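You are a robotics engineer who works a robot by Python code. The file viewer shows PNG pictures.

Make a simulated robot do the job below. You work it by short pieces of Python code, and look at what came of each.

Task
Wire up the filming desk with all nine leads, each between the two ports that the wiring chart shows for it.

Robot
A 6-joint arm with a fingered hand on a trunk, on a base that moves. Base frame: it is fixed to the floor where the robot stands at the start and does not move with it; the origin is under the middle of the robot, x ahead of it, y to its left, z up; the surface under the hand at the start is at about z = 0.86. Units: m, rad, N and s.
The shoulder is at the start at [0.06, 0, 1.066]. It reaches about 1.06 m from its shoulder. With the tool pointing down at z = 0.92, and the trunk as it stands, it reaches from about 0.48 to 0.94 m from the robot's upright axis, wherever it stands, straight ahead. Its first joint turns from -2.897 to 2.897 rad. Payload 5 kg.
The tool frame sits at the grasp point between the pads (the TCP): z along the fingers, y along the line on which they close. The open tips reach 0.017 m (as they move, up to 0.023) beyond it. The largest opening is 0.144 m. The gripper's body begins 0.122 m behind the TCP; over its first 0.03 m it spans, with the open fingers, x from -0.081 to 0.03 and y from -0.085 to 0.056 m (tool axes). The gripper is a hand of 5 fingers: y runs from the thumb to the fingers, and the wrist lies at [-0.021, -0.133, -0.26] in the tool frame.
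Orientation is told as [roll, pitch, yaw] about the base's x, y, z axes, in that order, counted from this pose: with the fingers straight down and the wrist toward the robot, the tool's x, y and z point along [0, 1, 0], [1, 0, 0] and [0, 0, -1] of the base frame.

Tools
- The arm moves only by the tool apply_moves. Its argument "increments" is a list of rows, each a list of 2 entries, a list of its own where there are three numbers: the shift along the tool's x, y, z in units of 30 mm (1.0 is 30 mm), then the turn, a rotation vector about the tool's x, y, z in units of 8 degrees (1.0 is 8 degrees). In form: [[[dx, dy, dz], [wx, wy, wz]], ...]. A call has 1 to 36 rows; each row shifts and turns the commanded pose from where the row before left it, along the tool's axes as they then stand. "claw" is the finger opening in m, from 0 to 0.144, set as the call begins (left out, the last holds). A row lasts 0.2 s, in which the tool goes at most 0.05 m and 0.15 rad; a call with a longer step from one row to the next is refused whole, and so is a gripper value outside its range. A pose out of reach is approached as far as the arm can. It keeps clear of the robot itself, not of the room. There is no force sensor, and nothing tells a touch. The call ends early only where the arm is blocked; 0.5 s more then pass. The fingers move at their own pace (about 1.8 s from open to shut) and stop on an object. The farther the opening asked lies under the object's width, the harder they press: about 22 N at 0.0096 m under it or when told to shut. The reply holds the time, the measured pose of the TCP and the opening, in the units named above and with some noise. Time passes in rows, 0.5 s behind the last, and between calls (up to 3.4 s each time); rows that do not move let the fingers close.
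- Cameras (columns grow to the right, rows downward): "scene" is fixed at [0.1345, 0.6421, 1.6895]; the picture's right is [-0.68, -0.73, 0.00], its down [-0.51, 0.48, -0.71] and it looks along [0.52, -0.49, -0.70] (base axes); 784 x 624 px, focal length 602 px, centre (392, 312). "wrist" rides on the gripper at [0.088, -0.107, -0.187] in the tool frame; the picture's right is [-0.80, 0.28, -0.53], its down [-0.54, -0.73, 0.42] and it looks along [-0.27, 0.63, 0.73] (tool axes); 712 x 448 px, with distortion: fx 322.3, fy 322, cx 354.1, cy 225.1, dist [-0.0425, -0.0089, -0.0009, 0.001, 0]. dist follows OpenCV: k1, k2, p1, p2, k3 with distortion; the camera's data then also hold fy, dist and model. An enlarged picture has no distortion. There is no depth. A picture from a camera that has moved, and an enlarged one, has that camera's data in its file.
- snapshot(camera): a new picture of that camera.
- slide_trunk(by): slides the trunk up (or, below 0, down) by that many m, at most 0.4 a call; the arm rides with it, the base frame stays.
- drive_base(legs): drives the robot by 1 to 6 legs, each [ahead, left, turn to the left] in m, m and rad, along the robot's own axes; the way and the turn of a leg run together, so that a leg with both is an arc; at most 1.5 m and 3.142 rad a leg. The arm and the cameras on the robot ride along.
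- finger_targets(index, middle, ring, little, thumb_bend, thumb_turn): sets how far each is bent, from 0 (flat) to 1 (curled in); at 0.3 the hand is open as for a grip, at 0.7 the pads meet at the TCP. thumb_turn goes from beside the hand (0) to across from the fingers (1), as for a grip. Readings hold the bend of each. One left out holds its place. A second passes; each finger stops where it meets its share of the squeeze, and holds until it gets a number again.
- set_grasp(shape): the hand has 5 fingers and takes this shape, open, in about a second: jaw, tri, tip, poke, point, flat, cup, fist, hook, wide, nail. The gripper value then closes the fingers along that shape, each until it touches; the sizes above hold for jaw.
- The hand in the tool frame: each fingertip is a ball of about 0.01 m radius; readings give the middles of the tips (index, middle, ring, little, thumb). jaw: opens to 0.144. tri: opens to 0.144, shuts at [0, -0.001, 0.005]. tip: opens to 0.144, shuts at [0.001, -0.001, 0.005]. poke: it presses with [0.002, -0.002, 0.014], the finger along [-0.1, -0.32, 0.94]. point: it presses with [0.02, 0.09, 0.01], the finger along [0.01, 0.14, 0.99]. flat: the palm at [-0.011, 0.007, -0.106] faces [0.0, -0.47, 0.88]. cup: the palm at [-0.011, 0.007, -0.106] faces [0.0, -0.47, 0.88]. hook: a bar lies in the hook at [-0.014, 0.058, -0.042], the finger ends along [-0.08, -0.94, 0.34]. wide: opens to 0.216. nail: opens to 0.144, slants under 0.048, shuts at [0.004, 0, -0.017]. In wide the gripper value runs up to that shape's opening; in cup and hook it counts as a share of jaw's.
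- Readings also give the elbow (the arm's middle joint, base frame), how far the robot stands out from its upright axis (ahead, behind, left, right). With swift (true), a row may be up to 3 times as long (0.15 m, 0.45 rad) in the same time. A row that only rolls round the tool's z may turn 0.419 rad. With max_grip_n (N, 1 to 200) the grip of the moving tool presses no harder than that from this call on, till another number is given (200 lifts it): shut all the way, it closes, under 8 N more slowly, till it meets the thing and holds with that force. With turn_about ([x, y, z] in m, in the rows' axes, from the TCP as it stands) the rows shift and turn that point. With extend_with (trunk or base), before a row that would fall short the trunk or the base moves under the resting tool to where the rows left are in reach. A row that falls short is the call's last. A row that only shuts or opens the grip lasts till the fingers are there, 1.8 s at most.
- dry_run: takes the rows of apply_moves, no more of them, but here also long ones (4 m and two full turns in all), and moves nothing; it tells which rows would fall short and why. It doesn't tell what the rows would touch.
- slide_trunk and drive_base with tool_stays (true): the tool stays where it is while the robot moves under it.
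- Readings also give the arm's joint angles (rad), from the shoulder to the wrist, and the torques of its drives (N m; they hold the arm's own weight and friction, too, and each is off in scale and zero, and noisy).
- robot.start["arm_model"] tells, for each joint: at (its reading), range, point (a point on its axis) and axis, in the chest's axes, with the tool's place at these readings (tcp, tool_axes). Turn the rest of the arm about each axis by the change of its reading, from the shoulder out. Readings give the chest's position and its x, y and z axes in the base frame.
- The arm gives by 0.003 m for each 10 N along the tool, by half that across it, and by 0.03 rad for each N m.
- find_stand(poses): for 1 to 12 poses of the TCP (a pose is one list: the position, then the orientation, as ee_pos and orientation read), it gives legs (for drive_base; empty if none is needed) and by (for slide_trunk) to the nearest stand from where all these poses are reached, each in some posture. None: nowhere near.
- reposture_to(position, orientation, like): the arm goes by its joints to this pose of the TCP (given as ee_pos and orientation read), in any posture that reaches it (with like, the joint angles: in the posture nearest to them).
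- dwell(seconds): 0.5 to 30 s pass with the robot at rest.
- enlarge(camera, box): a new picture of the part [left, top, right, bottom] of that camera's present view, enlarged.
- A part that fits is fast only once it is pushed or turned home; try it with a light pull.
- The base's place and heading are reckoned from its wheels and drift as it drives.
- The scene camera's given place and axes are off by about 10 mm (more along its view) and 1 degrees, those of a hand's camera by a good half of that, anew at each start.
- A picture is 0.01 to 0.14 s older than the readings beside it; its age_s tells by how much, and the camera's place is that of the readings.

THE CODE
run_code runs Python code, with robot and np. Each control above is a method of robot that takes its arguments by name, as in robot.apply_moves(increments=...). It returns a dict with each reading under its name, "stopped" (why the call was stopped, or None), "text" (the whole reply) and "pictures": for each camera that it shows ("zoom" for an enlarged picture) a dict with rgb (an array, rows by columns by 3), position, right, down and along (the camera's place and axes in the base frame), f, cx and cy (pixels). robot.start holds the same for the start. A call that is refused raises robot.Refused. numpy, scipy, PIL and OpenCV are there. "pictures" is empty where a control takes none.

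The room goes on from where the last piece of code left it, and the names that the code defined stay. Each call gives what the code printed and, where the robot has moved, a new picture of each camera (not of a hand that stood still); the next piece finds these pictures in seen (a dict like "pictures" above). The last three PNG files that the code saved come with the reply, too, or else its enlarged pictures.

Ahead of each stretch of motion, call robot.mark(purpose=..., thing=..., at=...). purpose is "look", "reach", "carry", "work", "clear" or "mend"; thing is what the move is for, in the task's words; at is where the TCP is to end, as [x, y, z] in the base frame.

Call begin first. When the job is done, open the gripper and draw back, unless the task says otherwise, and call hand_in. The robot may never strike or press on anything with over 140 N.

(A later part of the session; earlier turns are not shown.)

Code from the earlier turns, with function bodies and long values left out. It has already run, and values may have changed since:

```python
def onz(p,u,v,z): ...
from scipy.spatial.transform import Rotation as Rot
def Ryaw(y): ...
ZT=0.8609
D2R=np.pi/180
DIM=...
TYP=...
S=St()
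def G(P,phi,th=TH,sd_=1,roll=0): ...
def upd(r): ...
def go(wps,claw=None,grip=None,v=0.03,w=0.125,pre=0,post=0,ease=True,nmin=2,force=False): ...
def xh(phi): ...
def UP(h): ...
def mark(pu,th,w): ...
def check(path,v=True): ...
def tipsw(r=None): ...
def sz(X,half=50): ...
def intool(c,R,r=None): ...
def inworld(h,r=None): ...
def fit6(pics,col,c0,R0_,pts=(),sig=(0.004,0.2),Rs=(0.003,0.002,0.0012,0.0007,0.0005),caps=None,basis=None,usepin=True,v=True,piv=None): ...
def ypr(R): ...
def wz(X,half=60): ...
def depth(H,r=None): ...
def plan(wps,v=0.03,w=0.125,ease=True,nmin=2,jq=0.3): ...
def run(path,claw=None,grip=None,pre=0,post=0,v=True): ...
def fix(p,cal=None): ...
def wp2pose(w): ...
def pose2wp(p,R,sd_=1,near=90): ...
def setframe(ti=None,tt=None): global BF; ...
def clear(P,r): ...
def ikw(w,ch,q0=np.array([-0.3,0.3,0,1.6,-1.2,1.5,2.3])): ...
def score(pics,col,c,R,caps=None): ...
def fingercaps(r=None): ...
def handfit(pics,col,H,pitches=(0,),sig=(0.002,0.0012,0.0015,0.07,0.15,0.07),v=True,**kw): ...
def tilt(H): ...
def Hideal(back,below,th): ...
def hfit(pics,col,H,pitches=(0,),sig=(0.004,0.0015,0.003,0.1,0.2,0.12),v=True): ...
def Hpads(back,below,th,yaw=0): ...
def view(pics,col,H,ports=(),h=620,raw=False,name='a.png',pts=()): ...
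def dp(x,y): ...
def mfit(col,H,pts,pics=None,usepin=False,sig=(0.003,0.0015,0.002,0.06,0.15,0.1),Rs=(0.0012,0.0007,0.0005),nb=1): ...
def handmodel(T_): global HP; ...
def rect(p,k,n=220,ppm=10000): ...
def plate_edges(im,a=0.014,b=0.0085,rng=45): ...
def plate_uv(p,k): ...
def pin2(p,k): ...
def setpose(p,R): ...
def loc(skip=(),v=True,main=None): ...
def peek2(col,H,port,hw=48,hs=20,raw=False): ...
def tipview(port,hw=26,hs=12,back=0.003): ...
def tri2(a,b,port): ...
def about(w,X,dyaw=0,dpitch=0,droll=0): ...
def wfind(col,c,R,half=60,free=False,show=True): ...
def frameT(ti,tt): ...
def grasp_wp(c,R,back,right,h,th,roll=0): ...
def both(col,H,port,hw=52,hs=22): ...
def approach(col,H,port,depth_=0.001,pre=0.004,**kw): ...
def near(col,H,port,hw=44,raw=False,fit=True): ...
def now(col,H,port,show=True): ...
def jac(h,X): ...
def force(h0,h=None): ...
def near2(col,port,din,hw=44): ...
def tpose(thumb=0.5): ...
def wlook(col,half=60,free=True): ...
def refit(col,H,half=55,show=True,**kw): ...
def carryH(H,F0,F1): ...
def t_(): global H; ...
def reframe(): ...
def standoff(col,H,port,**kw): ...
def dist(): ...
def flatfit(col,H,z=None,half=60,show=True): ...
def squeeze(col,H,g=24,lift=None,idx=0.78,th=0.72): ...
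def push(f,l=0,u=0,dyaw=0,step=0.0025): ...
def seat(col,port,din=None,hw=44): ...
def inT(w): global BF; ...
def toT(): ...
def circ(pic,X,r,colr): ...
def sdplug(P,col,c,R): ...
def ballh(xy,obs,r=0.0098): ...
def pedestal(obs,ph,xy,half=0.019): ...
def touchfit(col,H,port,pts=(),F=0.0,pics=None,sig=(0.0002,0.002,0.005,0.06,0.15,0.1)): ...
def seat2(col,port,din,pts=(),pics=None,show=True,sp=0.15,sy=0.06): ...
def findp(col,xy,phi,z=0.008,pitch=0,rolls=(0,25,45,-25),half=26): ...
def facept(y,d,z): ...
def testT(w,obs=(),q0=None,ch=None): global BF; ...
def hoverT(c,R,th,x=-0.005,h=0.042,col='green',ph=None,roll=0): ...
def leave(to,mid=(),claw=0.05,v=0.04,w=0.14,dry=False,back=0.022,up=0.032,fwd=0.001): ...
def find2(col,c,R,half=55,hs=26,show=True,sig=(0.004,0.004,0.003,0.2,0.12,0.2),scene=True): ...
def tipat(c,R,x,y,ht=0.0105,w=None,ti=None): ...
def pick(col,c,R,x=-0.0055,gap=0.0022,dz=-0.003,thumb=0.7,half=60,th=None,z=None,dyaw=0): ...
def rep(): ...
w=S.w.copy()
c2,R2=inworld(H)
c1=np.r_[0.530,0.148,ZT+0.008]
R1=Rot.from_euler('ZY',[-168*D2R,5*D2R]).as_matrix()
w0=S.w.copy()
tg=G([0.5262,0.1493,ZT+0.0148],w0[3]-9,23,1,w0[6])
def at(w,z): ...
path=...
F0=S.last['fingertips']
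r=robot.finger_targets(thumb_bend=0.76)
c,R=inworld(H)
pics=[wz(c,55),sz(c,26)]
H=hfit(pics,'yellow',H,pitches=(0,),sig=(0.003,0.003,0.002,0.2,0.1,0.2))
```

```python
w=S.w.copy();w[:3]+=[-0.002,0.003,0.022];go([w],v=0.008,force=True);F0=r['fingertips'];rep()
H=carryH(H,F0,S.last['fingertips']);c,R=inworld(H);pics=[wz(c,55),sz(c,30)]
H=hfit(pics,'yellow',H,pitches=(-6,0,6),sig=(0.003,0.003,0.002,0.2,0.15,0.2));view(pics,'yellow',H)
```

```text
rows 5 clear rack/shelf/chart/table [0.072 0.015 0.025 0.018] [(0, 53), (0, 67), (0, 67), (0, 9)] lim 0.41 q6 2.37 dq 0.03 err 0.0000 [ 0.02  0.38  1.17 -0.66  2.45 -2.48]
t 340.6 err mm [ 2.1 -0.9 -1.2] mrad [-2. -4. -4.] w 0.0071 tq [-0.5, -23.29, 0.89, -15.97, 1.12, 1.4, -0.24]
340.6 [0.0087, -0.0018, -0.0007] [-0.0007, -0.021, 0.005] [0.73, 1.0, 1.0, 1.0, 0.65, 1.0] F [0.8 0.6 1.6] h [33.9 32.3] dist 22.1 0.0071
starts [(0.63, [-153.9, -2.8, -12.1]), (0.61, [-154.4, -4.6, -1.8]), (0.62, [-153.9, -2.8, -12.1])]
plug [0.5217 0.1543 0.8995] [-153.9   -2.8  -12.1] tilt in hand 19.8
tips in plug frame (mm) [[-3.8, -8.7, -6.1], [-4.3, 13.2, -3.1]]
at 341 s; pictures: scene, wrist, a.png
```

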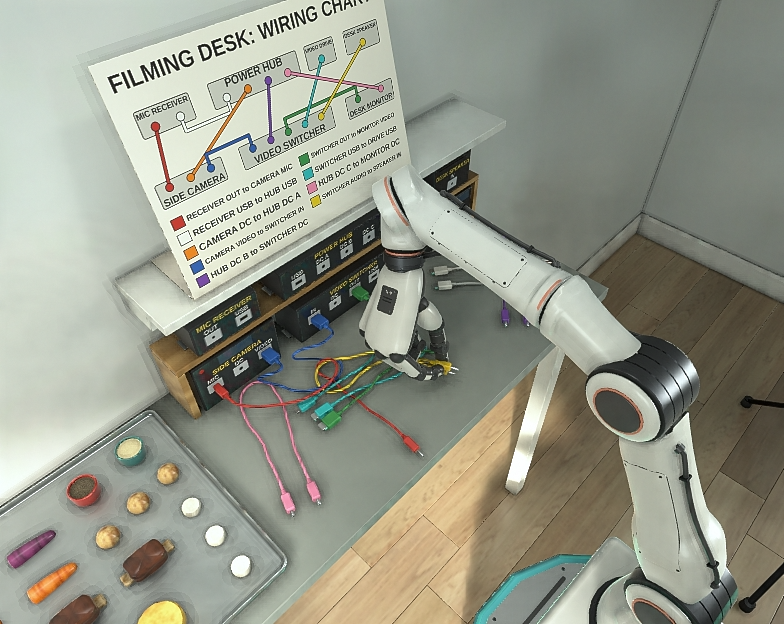

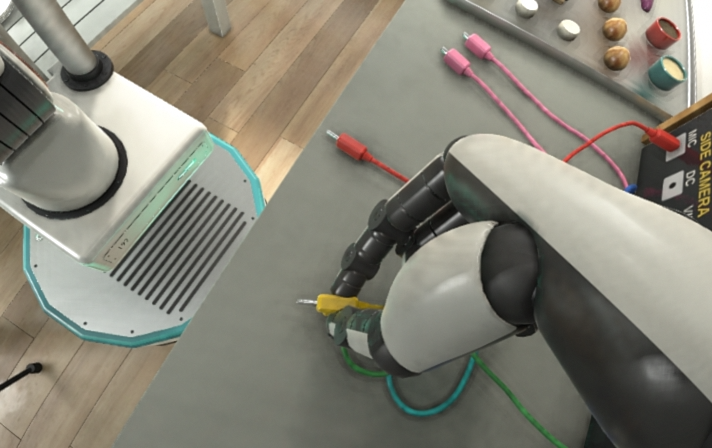

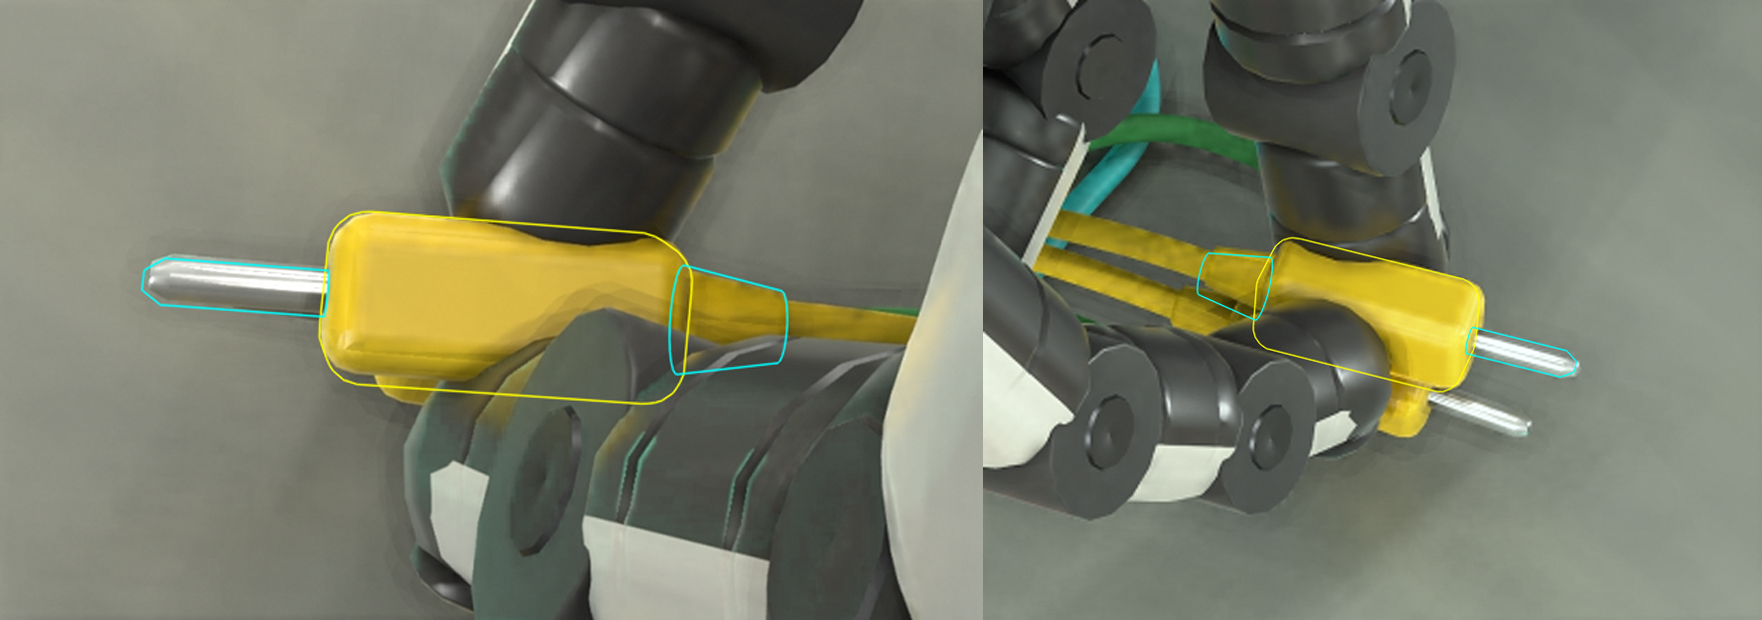

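```python
reframe();S.h0=S.last;w0=S.w.copy();print(w0)
tg=G([0.55,0.19,ZT+0.125],150,24,1,0);mark('work','yellow lead',G([0.59,0.22,ZT+0.52],90,60))
go([G([0.527,0.163,ZT+0.075],185,22,1,w0[6]/2),tg],v=0.02,force=True);rep()
c,R=inworld(H);pics=[wz(c,70),sz(np.r_[0.58,0.22,ZT+0.05],110)];view(pics,'yellow',H)
```

```text
[  0.5236   0.1557   0.8955 207.2859  24.5957   1.      -4.3828]
rows 10 clear rack/shelf/chart/table [0.072 0.03  0.036 0.041] [(9, 15), (0, 53), (0, 52), (0, 2)] lim 0.43 q6 2.24 dq 0.14 err 0.0000 [ 0.08  0.34  0.98 -0.45  2.24 -1.36]
t 343.1 err mm [ 2.  -1.5  0.7] mrad [-2. -2. -3.] w 0.0072 tq [-0.21, -23.37, 0.97, -16.25, 1.25, 0.81, -0.23]
343.1 [0.0087, -0.0018, -0.0007] [-0.0016, -0.0204, 0.0041] [0.73, 1.0, 1.0, 1.0, 0.66, 1.0] F [3.5 0.  0.6] h [125.6 126. ] dist 21.8 0.0072
at 344 s; pictures: scene, wrist, a.png
```

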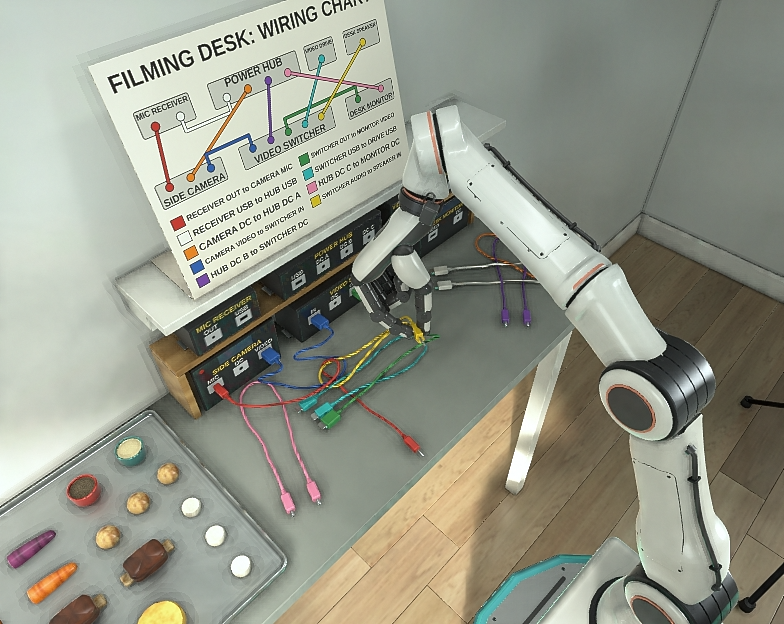

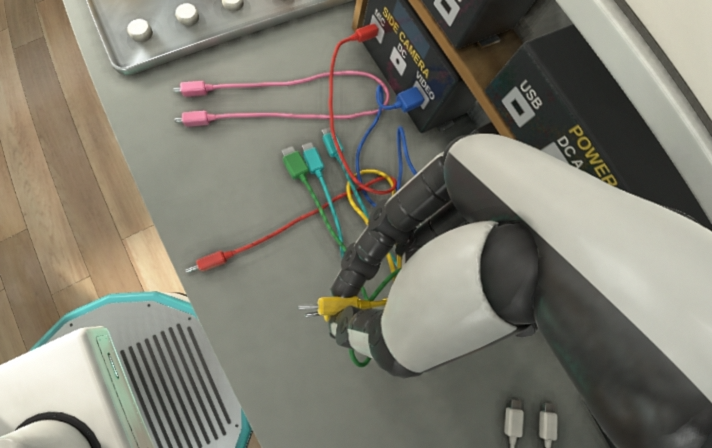

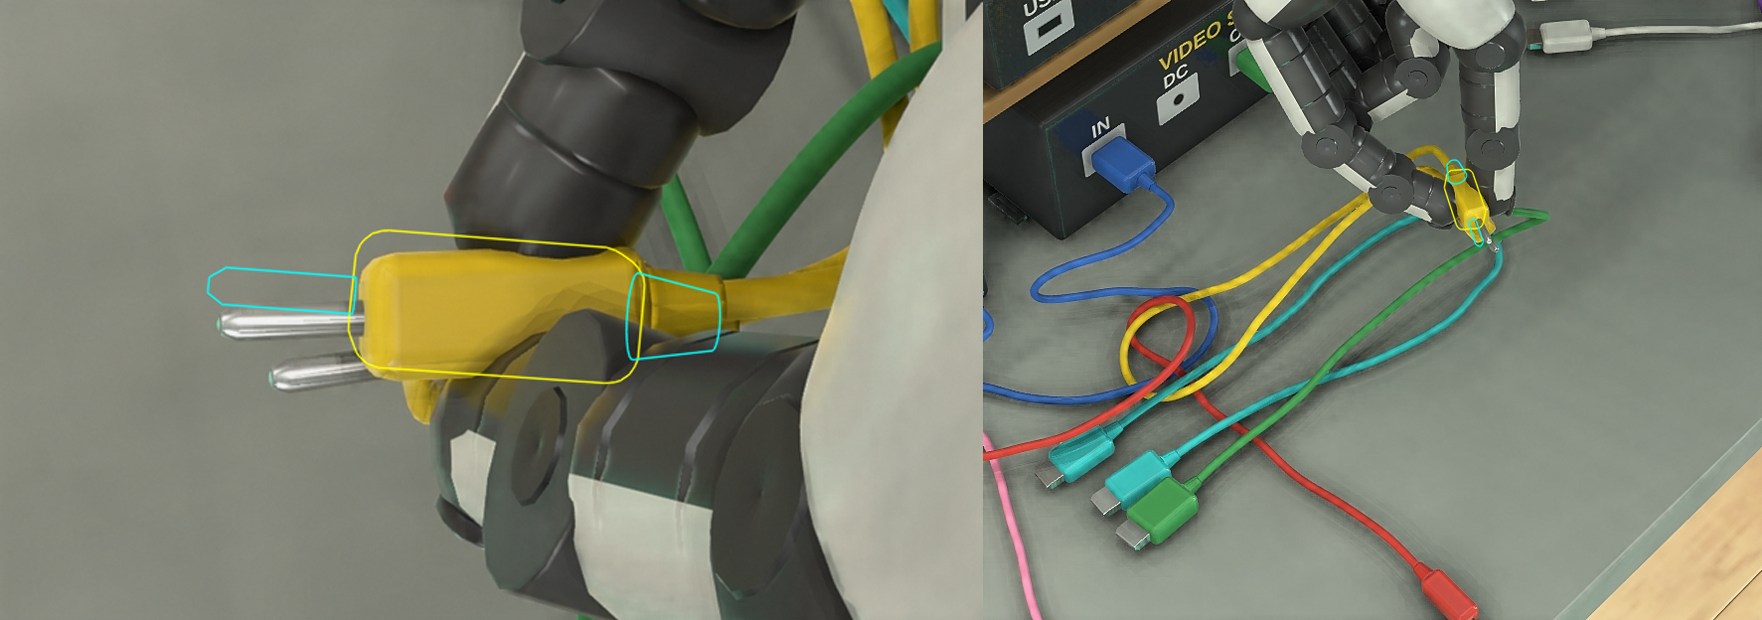

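```python
mark('mend','yellow lead',S.w);F0=S.last['fingertips']
run([S.w],grip=24);r=robot.finger_targets(index=0.76,thumb_bend=0.78);upd(r);rep()
H=carryH(H,F0,r['fingertips']);c,R=inworld(H);pics=[wz(c,70),sz(c,50)];view(pics,'yellow',H,raw=True)
```

```text
t 345.3 err mm [ 1.8 -1.3  0.7] mrad [-2. -3. -1.] w 0.0073 tq [-0.2, -23.69, 0.42, -16.41, 1.36, 0.64, -0.22]
346.4 [0.0083, 0.0036, 0.0002] [-0.0035, -0.0138, 0.0028] [0.72, 1.0, 1.0, 1.0, 0.68, 1.0] F [ 4.3 -0.1  1.8] h [122.6 124.1] dist 21.2 0.0064
at 346 s; pictures: scene, wrist, a.png
```

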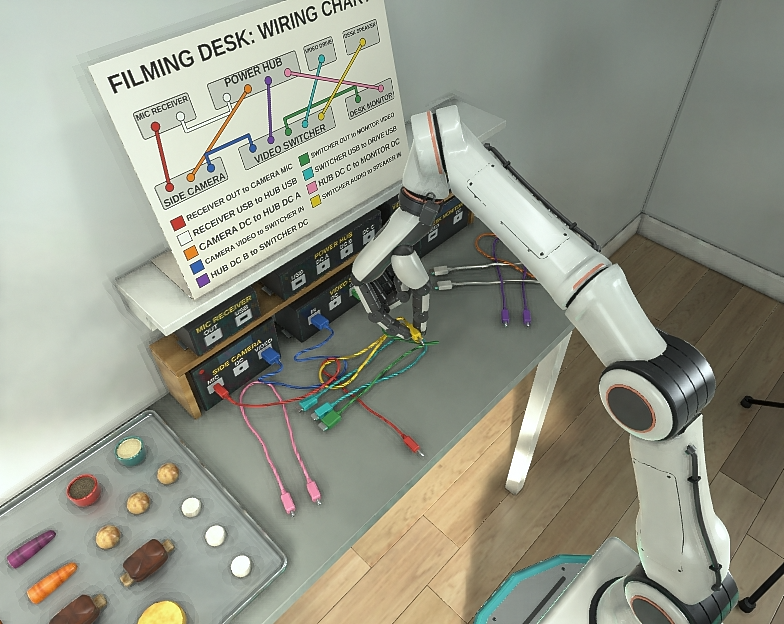

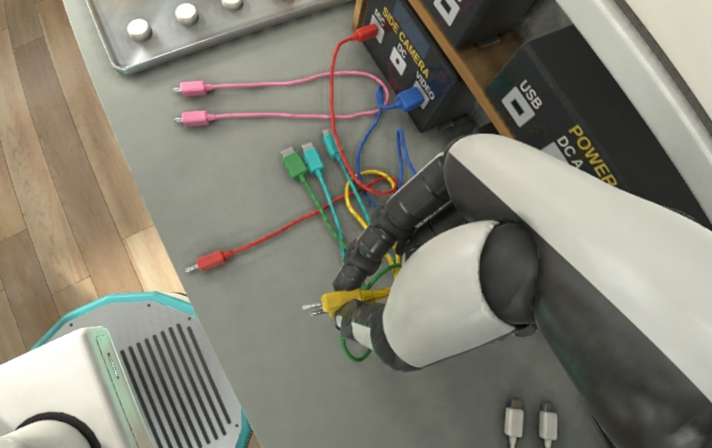

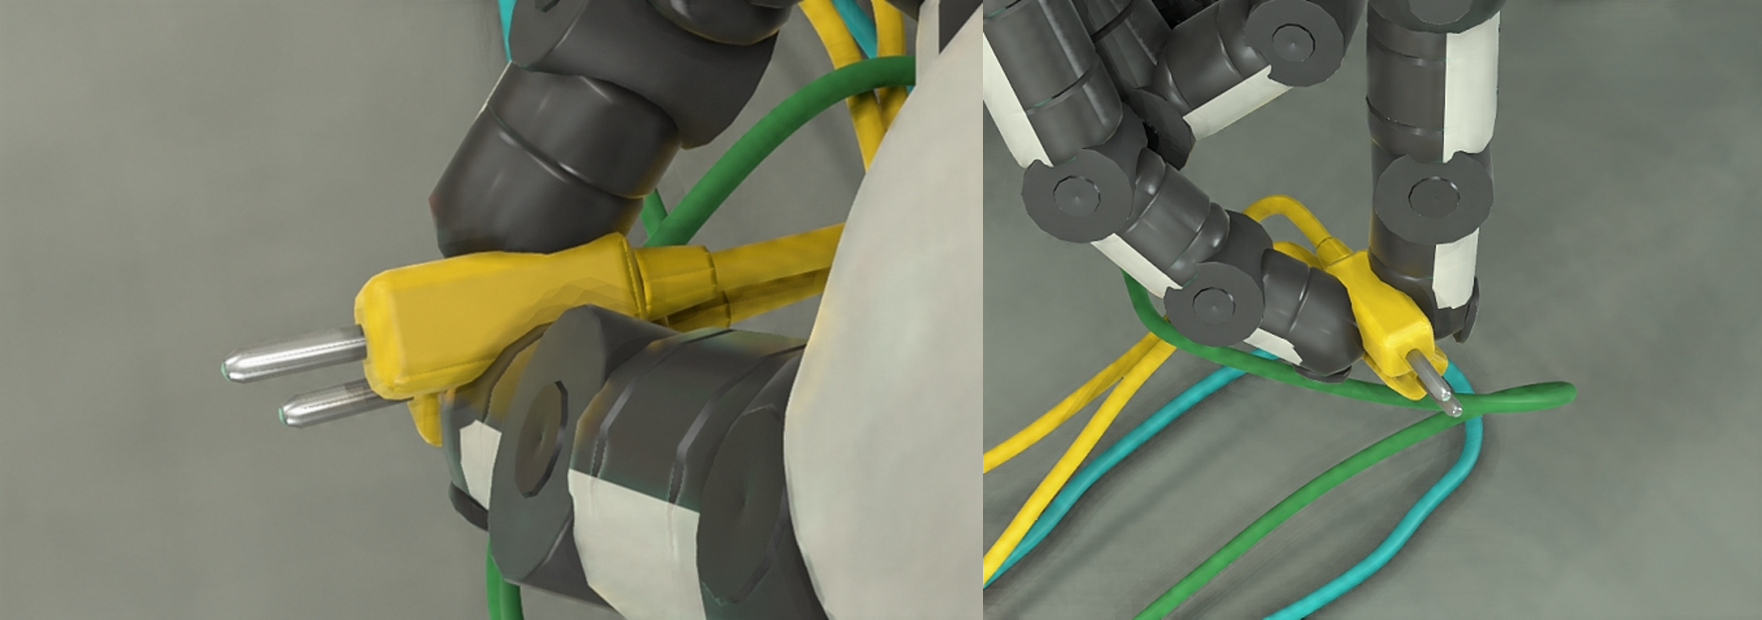

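```python
reframe();print(S.w);w0=S.w.copy()
tg=G([0.528,0.192,ZT+0.0125],w0[3]+8,22,1,0);mark('mend','yellow lead',tg)
go([at((w0+tg)/2,0.065),at(tg,0.024),tg],v=0.025,force=True);S.h0=S.hist[-2];rep()
c=tipsw()[[0,4]].mean(0);pics=[wz(c,70),sz(c,40)];view(pics,'yellow',H,raw=True)
```

```text
[  0.5556   0.1925   0.9839 160.4994  25.8919   1.       3.8045]
rows 7 clear rack/shelf/chart/table [0.074 0.045 0.055 0.013] [(0, 15), (0, 17), (0, 17), (6, 2)] lim 0.68 q6 1.76 dq 0.11 err 0.0000 [ 0.1   0.16  1.49 -0.14  1.76 -1.4 ]
t 348.1 err mm [ 1.9 -3.7  4.5] mrad [-7. -1. -0.] w 0.0061 tq [-2.16, -14.9, 0.45, -13.59, 1.66, 0.34, -0.23]
348.1 [0.0074, 0.0015, 0.0001] [-0.004, -0.0147, 0.0024] [0.73, 1.0, 1.0, 1.0, 0.67, 1.0] F [  2.2   5.3 -13.2] h [17.5 17.6] dist 19.9 0.0061
at 349 s; pictures: scene, wrist, a.png
```

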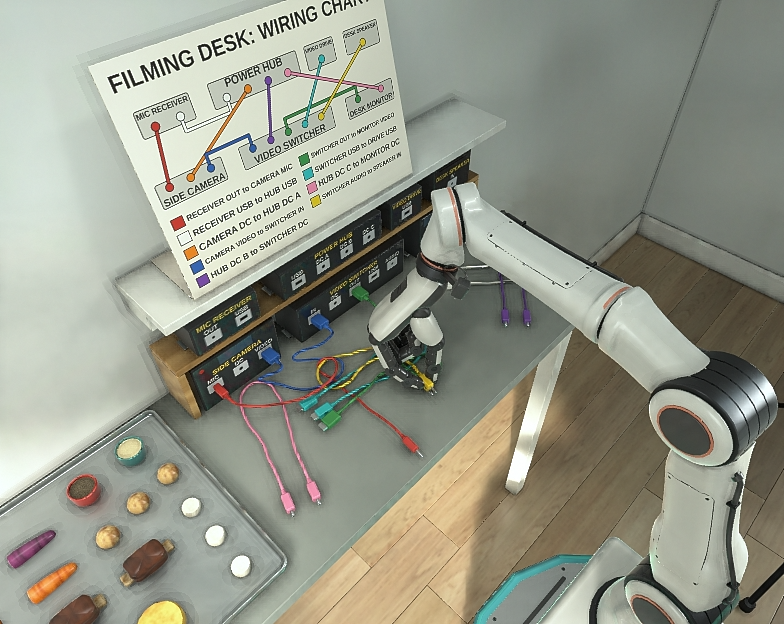

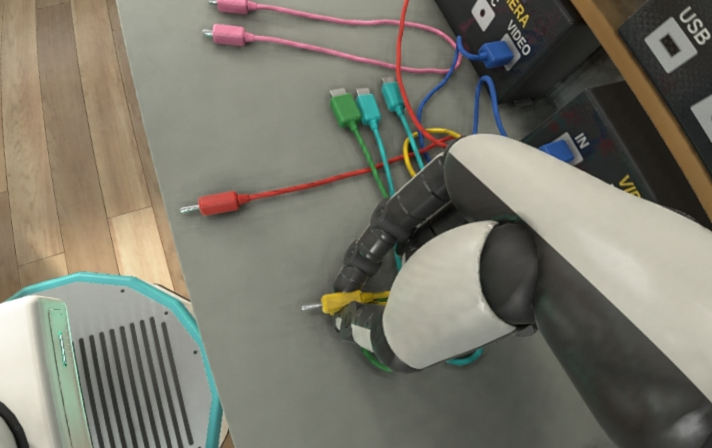

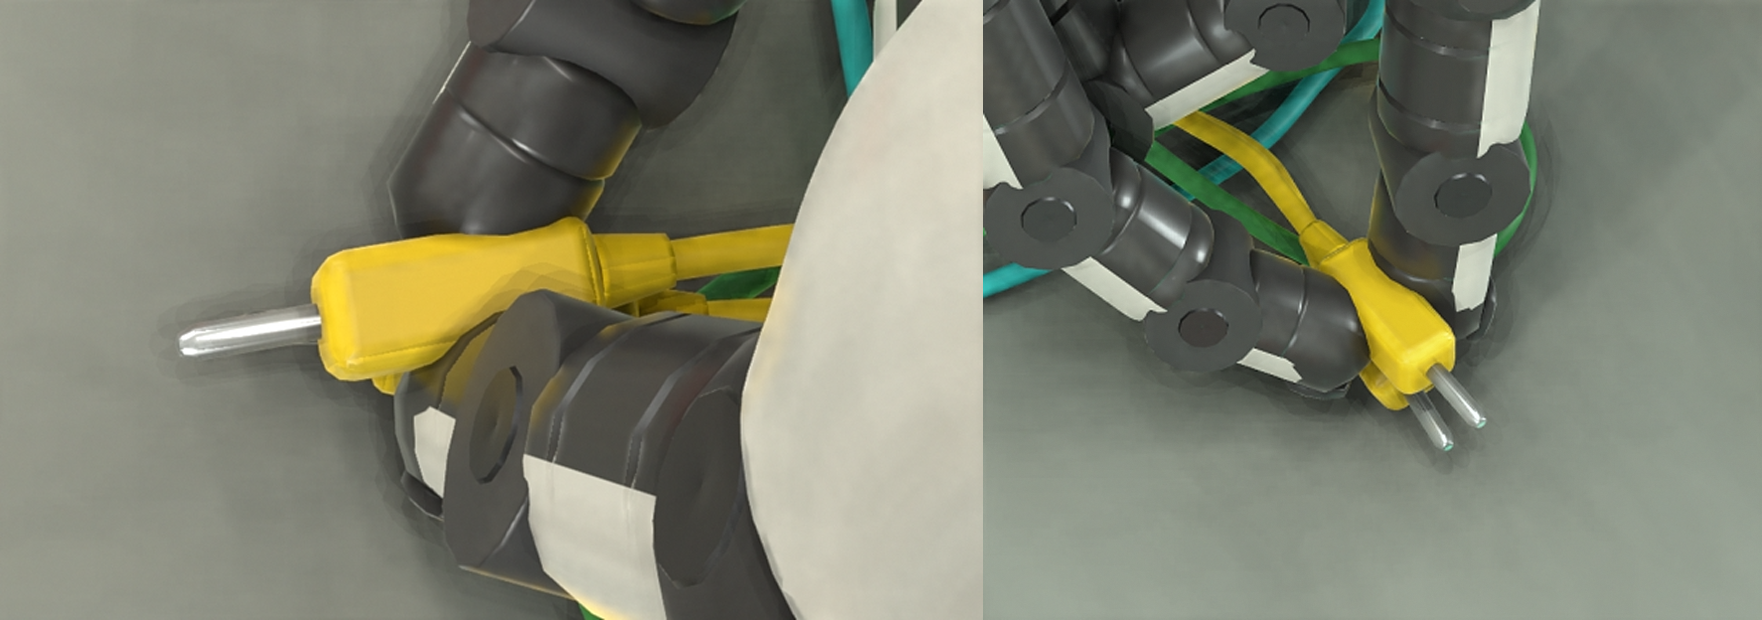

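```python
print(force(S.h0));w=S.w.copy();w[2]+=0.0035;run([w],grip=12);rep()
r=robot.finger_targets(index=0.72,thumb_bend=0.58);upd(r);rep()
c=tipsw()[[0,4]].mean(0);pics=[wz(c,70),sz(c,40)];view(pics,'yellow',H,raw=True)
```

```text
(array([  2.2,   5.3, -13.2]), array([ 0.3,  3. ,  0. , -1.5, -0.1,  0.2, -0. ]))
t 349.1 err mm [ 2.9 -3.3  1.2] mrad [-8.  1. -2.] w 0.0072 tq [-1.45, -18.64, 0.6, -15.16, 1.76, 0.49, -0.24]
349.1 [0.0095, 0.0033, 0.0005] [-0.004, -0.0147, 0.0024] [0.73, 1.0, 1.0, 1.0, 0.67, 1.0] F [ 2.   3.6 -7.5] h [17.3 17.9] dist 22.6 0.0072
350.6 [0.0082, 0.0011, -0.0006] [-0.003, -0.0362, 0.0045] [0.73, 1.0, 1.0, 1.0, 0.6, 1.0] F [ 1.8  1.5 -2.5] h [17.4 21.2] dist 39.3 0.0238
at 351 s; pictures: scene, wrist, a.png
```

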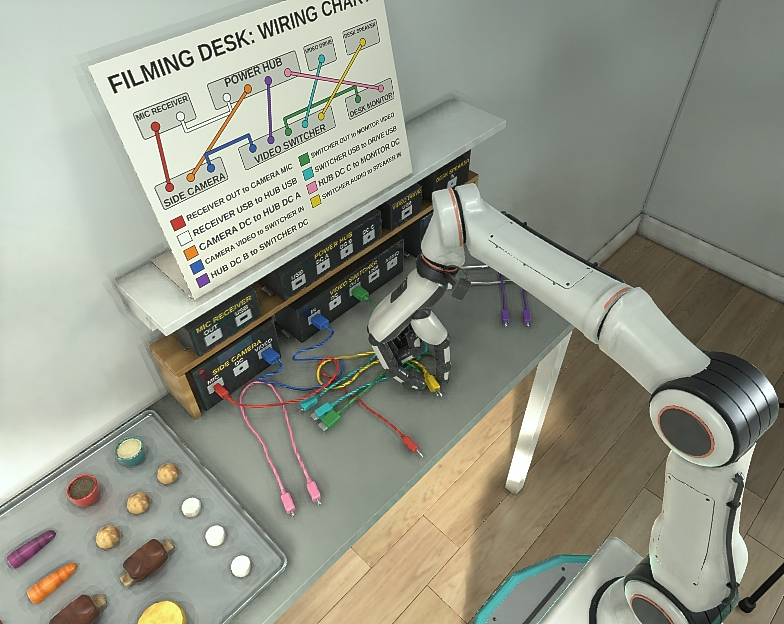

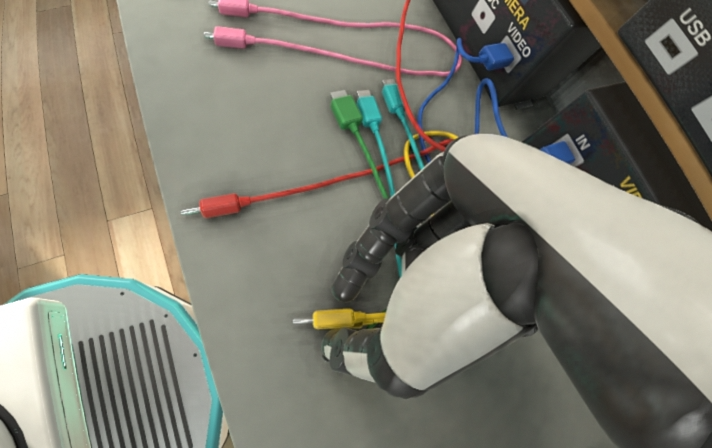

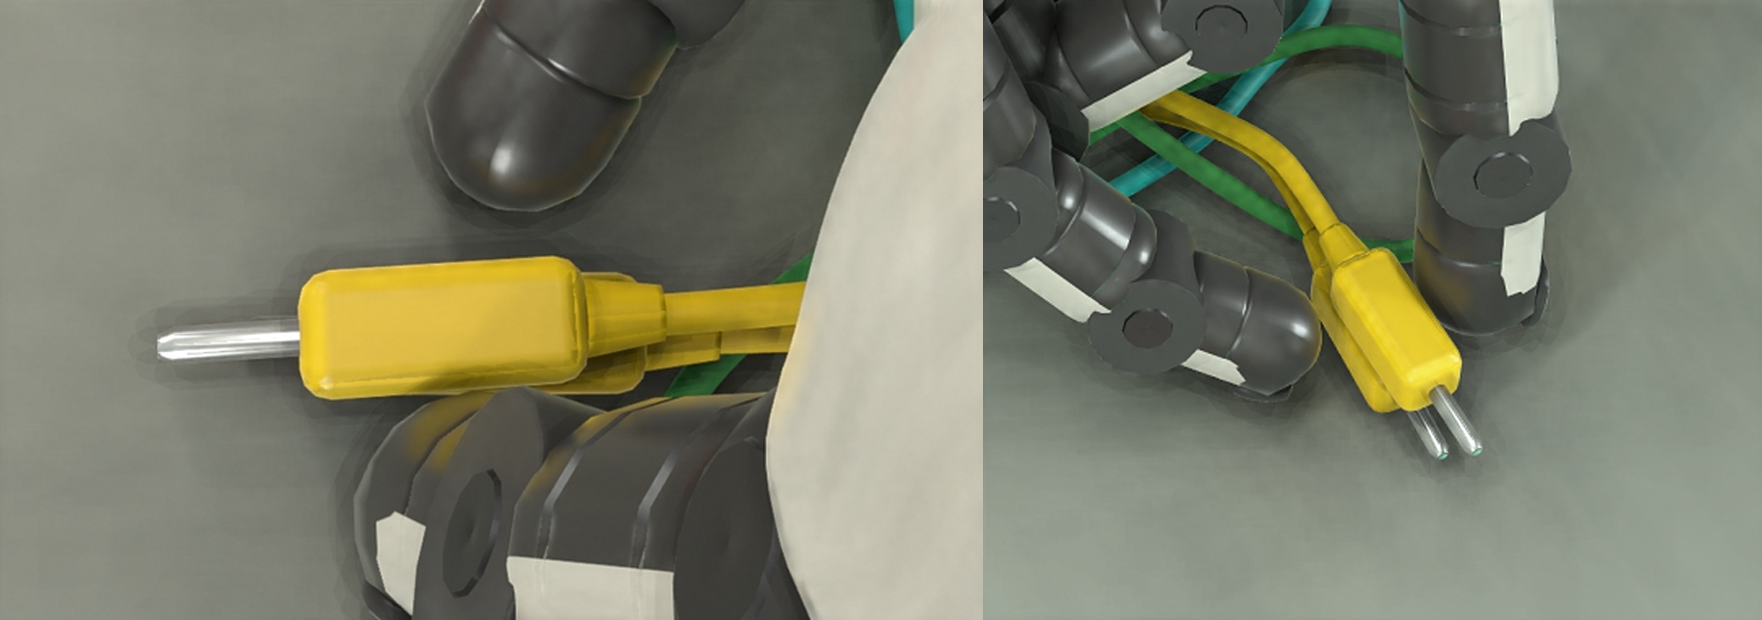

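```python
c=tipsw()[[0,4]].mean(0)+0.007*xh(165);c[2]=ZT+0.0195
pics=S.pics;R=Ryaw(168*D2R)
p1=onz(fix(pics[0]),*dp(160,349)[1],ZT+0.019);p2=onz(fix(pics[0]),*dp(664,312)[1],ZT+0.0195);ph=np.arctan2(*(p1-p2)[[1,0]])/D2R;print(p1,p2,ph,np.linalg.norm(p1-p2))
c=p2+0.022*xh(ph);R=Ryaw(ph*D2R)
P=[(dp(*uv)[0],np.array(X)/1000,dp(*uv)[1]) for X,uv in[((28,0,0),(158,349)),((-22,0,0),(664,312)),((28,0,0),(1477,453))]]
c,R=fit6(pics,'yellow',c,R,pts=P,sig=(0.004,0.004,0.002,0.15,0.15,0.1),Rs=(0.001,0.0007,0.0005),usepin=False);cY2,RY2=c,R
print(c,'h %.1f'%(1000*(c[2]-ZT)),ypr(R));H=intool(c,R);depth(H);view(pics,'yellow',H)
```

```text
[0.4897 0.1894 0.8802] [0.5377 0.1761 0.8807] 164.47841269001123 0.04981240515516301
fit d [0.5 0.1 0.5] [0.5 5.7 0.1] +- [0.1 0.1 0.3] [1.9 0.7 0.2] n [88, 73] rms 0.25
[0.516  0.182  0.8812] h 20.0 [164.6   5.7   0.5]
tips in plug frame (mm) [[-9.1, -20.6, -3.4], [-1.0, 17.6, 1.0]]
at 351 s; pictures: a.png
```

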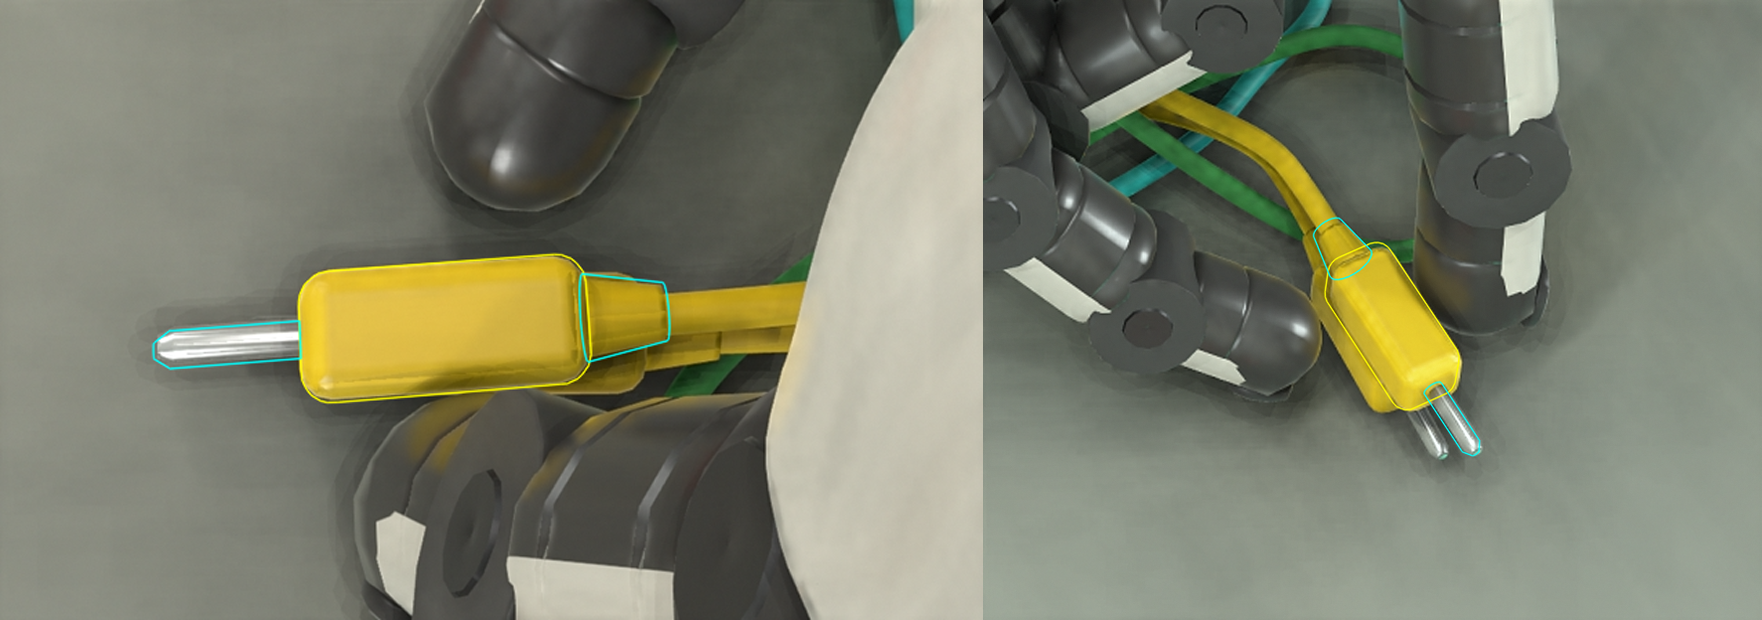

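```python
def regrip_wp(c,R,col,x,dz,th,gap=0.0005,tt=None):
    "pose with the index just off the plug's right side and the closed thumb across from it"
    ti=np.array(S.last['fingertips'][0]);hw=DIM[TYP[col]][1]/2
    tt=np.array([-0.002,ti[1]-0.0255-(hw-0.0061)*2,0.005]) if tt is None else np.array(tt)
    frameT(ti,tt);ph=ypr(R)[0];ph+=360*round((S.w[3]-ph)/360);d=np.linalg.norm(ti-tt)
    P=c+R@np.array([x,0,0])+UP(dz)+xh(ph+90)*(d/2-hw-0.0096-gap)
    return G(P,ph,th,1,0)
w=regrip_wp(cY2,RY2,'yellow',-0.0055,0.0012,24);print(S.w,w)
e=np.array([0.002,-0.0015,0.0]);w[:3]-=e;mark('reach','yellow lead',w)
go([w],v=0.004,grip=20,force=True);rep();print(((tipsw()[[0,4]]-cY2)@RY2*1000).round(1))
view([wz(cY2,60),sz(cY2,30)],'yellow',intool(cY2,RY2))
```

```text
[  0.5231   0.1878   0.8788 155.5283  19.976    1.       0.203 ] [  0.5219   0.1827   0.883  164.6     24.       1.       0.    ]
rows 4 clear rack/shelf/chart/table [0.099 0.061 0.071 0.017] [(3, 15), (3, 52), (3, 52), (0, 2)] lim 0.89 q6 1.82 dq 0.09 err 0.0000 [ 0.1   0.24  1.38 -0.23  1.97 -1.61]
t 351.7 err mm [ 2.2 -1.9  0.2] mrad [-2. -2. -5.] w 0.0244 tq [-0.74, -21.65, 0.99, -17.14, 1.49, 1.08, -0.22]
351.7 [0.0083, 0.0025, 0.0018] [-0.0034, -0.0351, 0.0041] [0.72, 1.0, 1.0, 1.0, 0.6, 1.0] F [-0.5  1.2 -1.1] h [19.4 25.8] dist 39.4 0.0244
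[[ -5.1 -16.8  -1. ]
 [ -5.   22.2   5.2]]
at 352 s; pictures: scene, wrist, a.png
```

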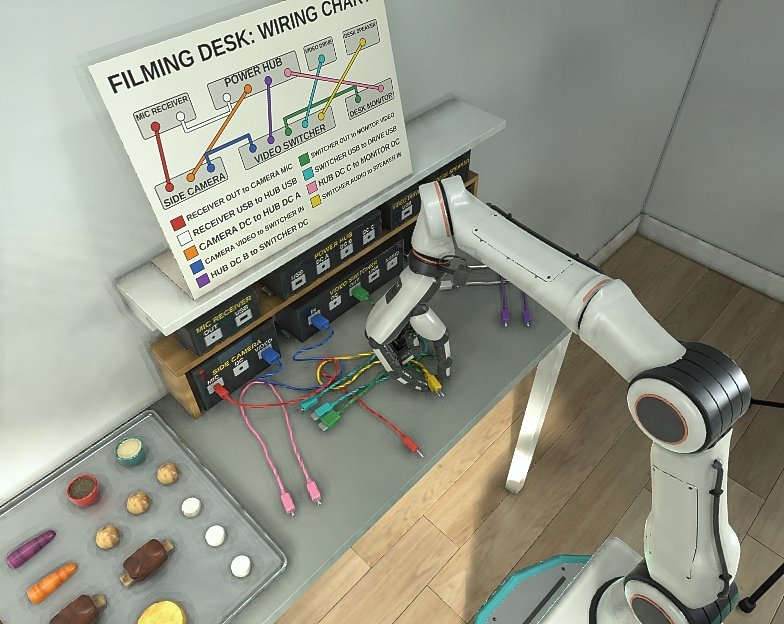

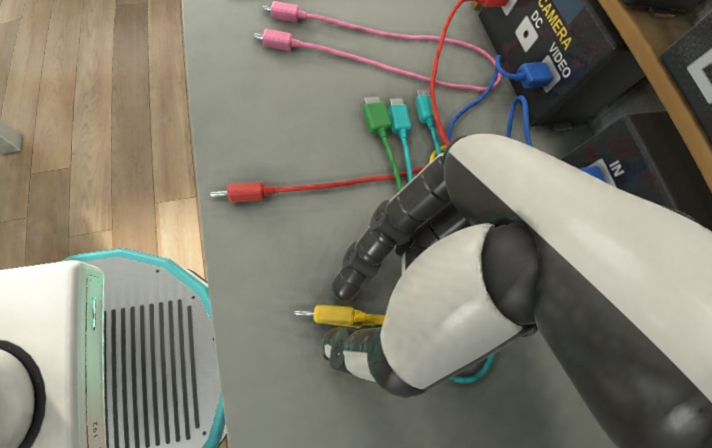

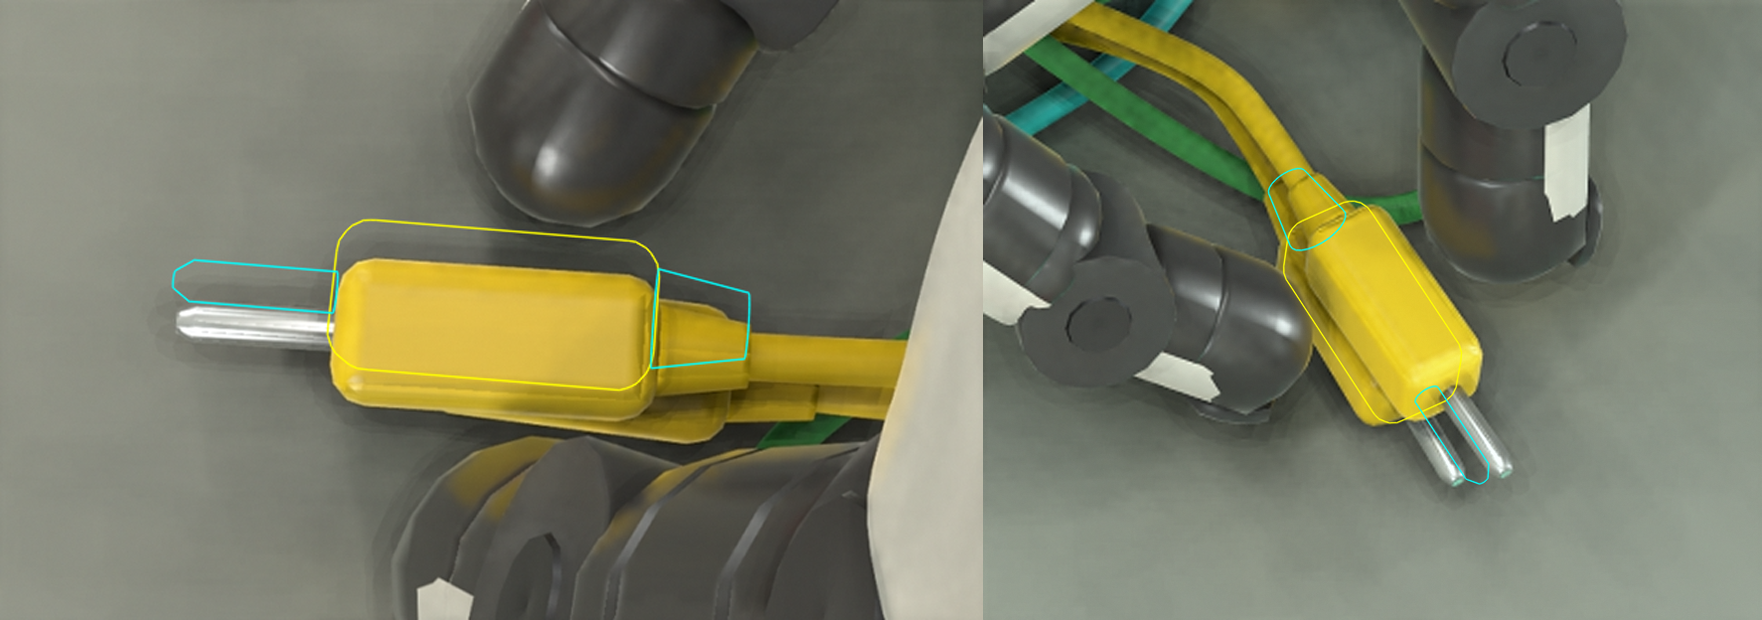

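```python
w=S.w.copy();w[:3]+=0.0038*xh(164.6+90)+UP(0.001);w[6]-=3
run([w]);r=robot.finger_targets(thumb_bend=0.76);upd(r);rep()
c=cY2+0.0025*xh(254.6);pics=[wz(c,55),sz(c,28)]
H=hfit(pics,'yellow',intool(c,RY2),pitches=(0,),sig=(0.003,0.003,0.002,0.2,0.1,0.2));view(pics,'yellow',H)
```

```text
t 352.4 err mm [ 1.6 -0.4 -0.2] mrad [-2. -3. -4.] w 0.0244 tq [-0.61, -21.67, 0.76, -16.76, 1.66, 1.16, -0.16]
353.3 [0.0098, 0.0091, 0.0042] [-0.0024, -0.0154, 0.0036] [0.7, 1.0, 1.0, 1.0, 0.66, 1.0] F [ 0.6  3.5 -4.3] h [18.4 21.8] dist 27.4 0.0129
starts [(0.59, [172.5, 8.5, 36.0])]
plug [0.519  0.1877 0.8812] [172.5   8.5  36. ] tilt in hand 32.1
tips in plug frame (mm) [[-4.6, -12.5, 6.3], [-5.7, 11.4, -7.1]]
at 354 s; pictures: scene, wrist, a.png
```

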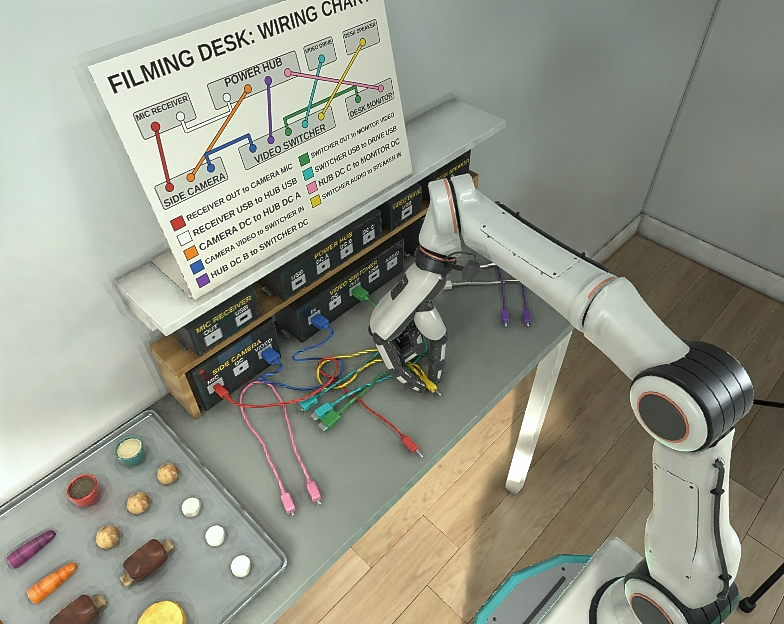

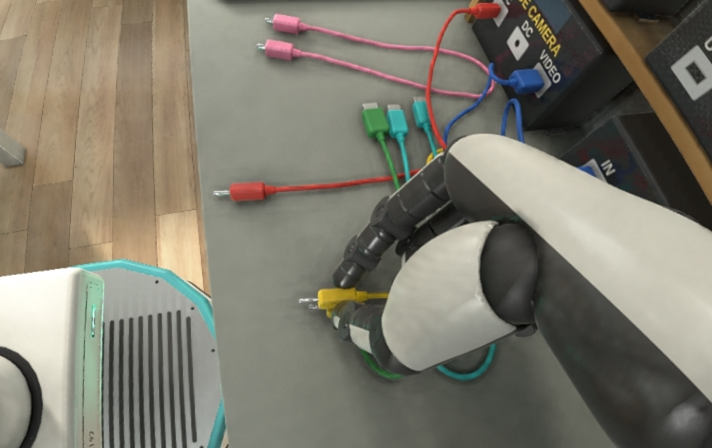

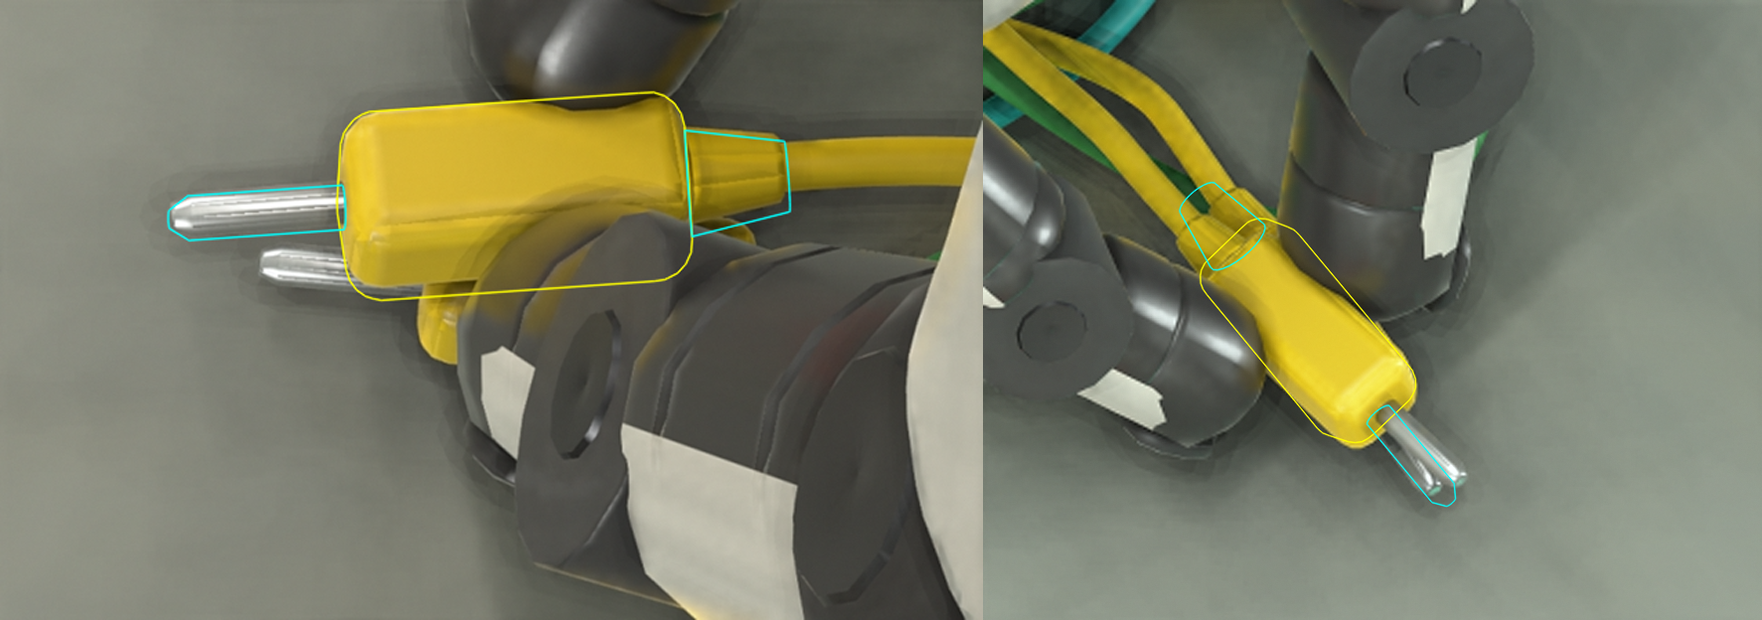

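```python
reframe();S.h0=S.last;w0=S.w.copy();print(w0)
mark('work','yellow lead',G([0.59,0.22,ZT+0.52],60,65))
wps=[at(w0,0.045),G([0.55,0.195,ZT+0.12],140,32,1,2),G([0.58,0.21,ZT+0.20],105,45,1,0)]
go(wps,v=0.025,w=0.13,force=True);rep()
c,R=inworld(H);pics=[wz(c,70),sz(np.r_[0.60,0.22,ZT+0.07],120)];view(pics,'yellow',H)
```

```text
[  0.522    0.1878   0.8803 174.1093  24.7325   1.       6.7351]
rows 13 clear rack/shelf/chart/table [0.094 0.055 0.063 0.03 ] [(4, 15), (10, 4), (10, 4), (0, 2)] lim 0.76 q6 1.73 dq 0.14 err 0.0000 [ 0.28  0.05  1.32  0.12  1.73 -0.35]
t 356.7 err mm [ 2.2 -1.4 -0.4] mrad [ 2. -0. -2.] w 0.0129 tq [-0.12, -18.11, 0.54, -17.74, 2.3, 0.15, -0.32]
356.7 [0.0084, 0.012, 0.0053] [-0.0026, -0.013, 0.0016] [0.7, 1.0, 1.0, 1.0, 0.67, 1.0] F [ 4.5 -0.6  1.4] h [197.1 200.2] dist 27.6 0.0129
at 358 s; pictures: scene, wrist, a.png
```

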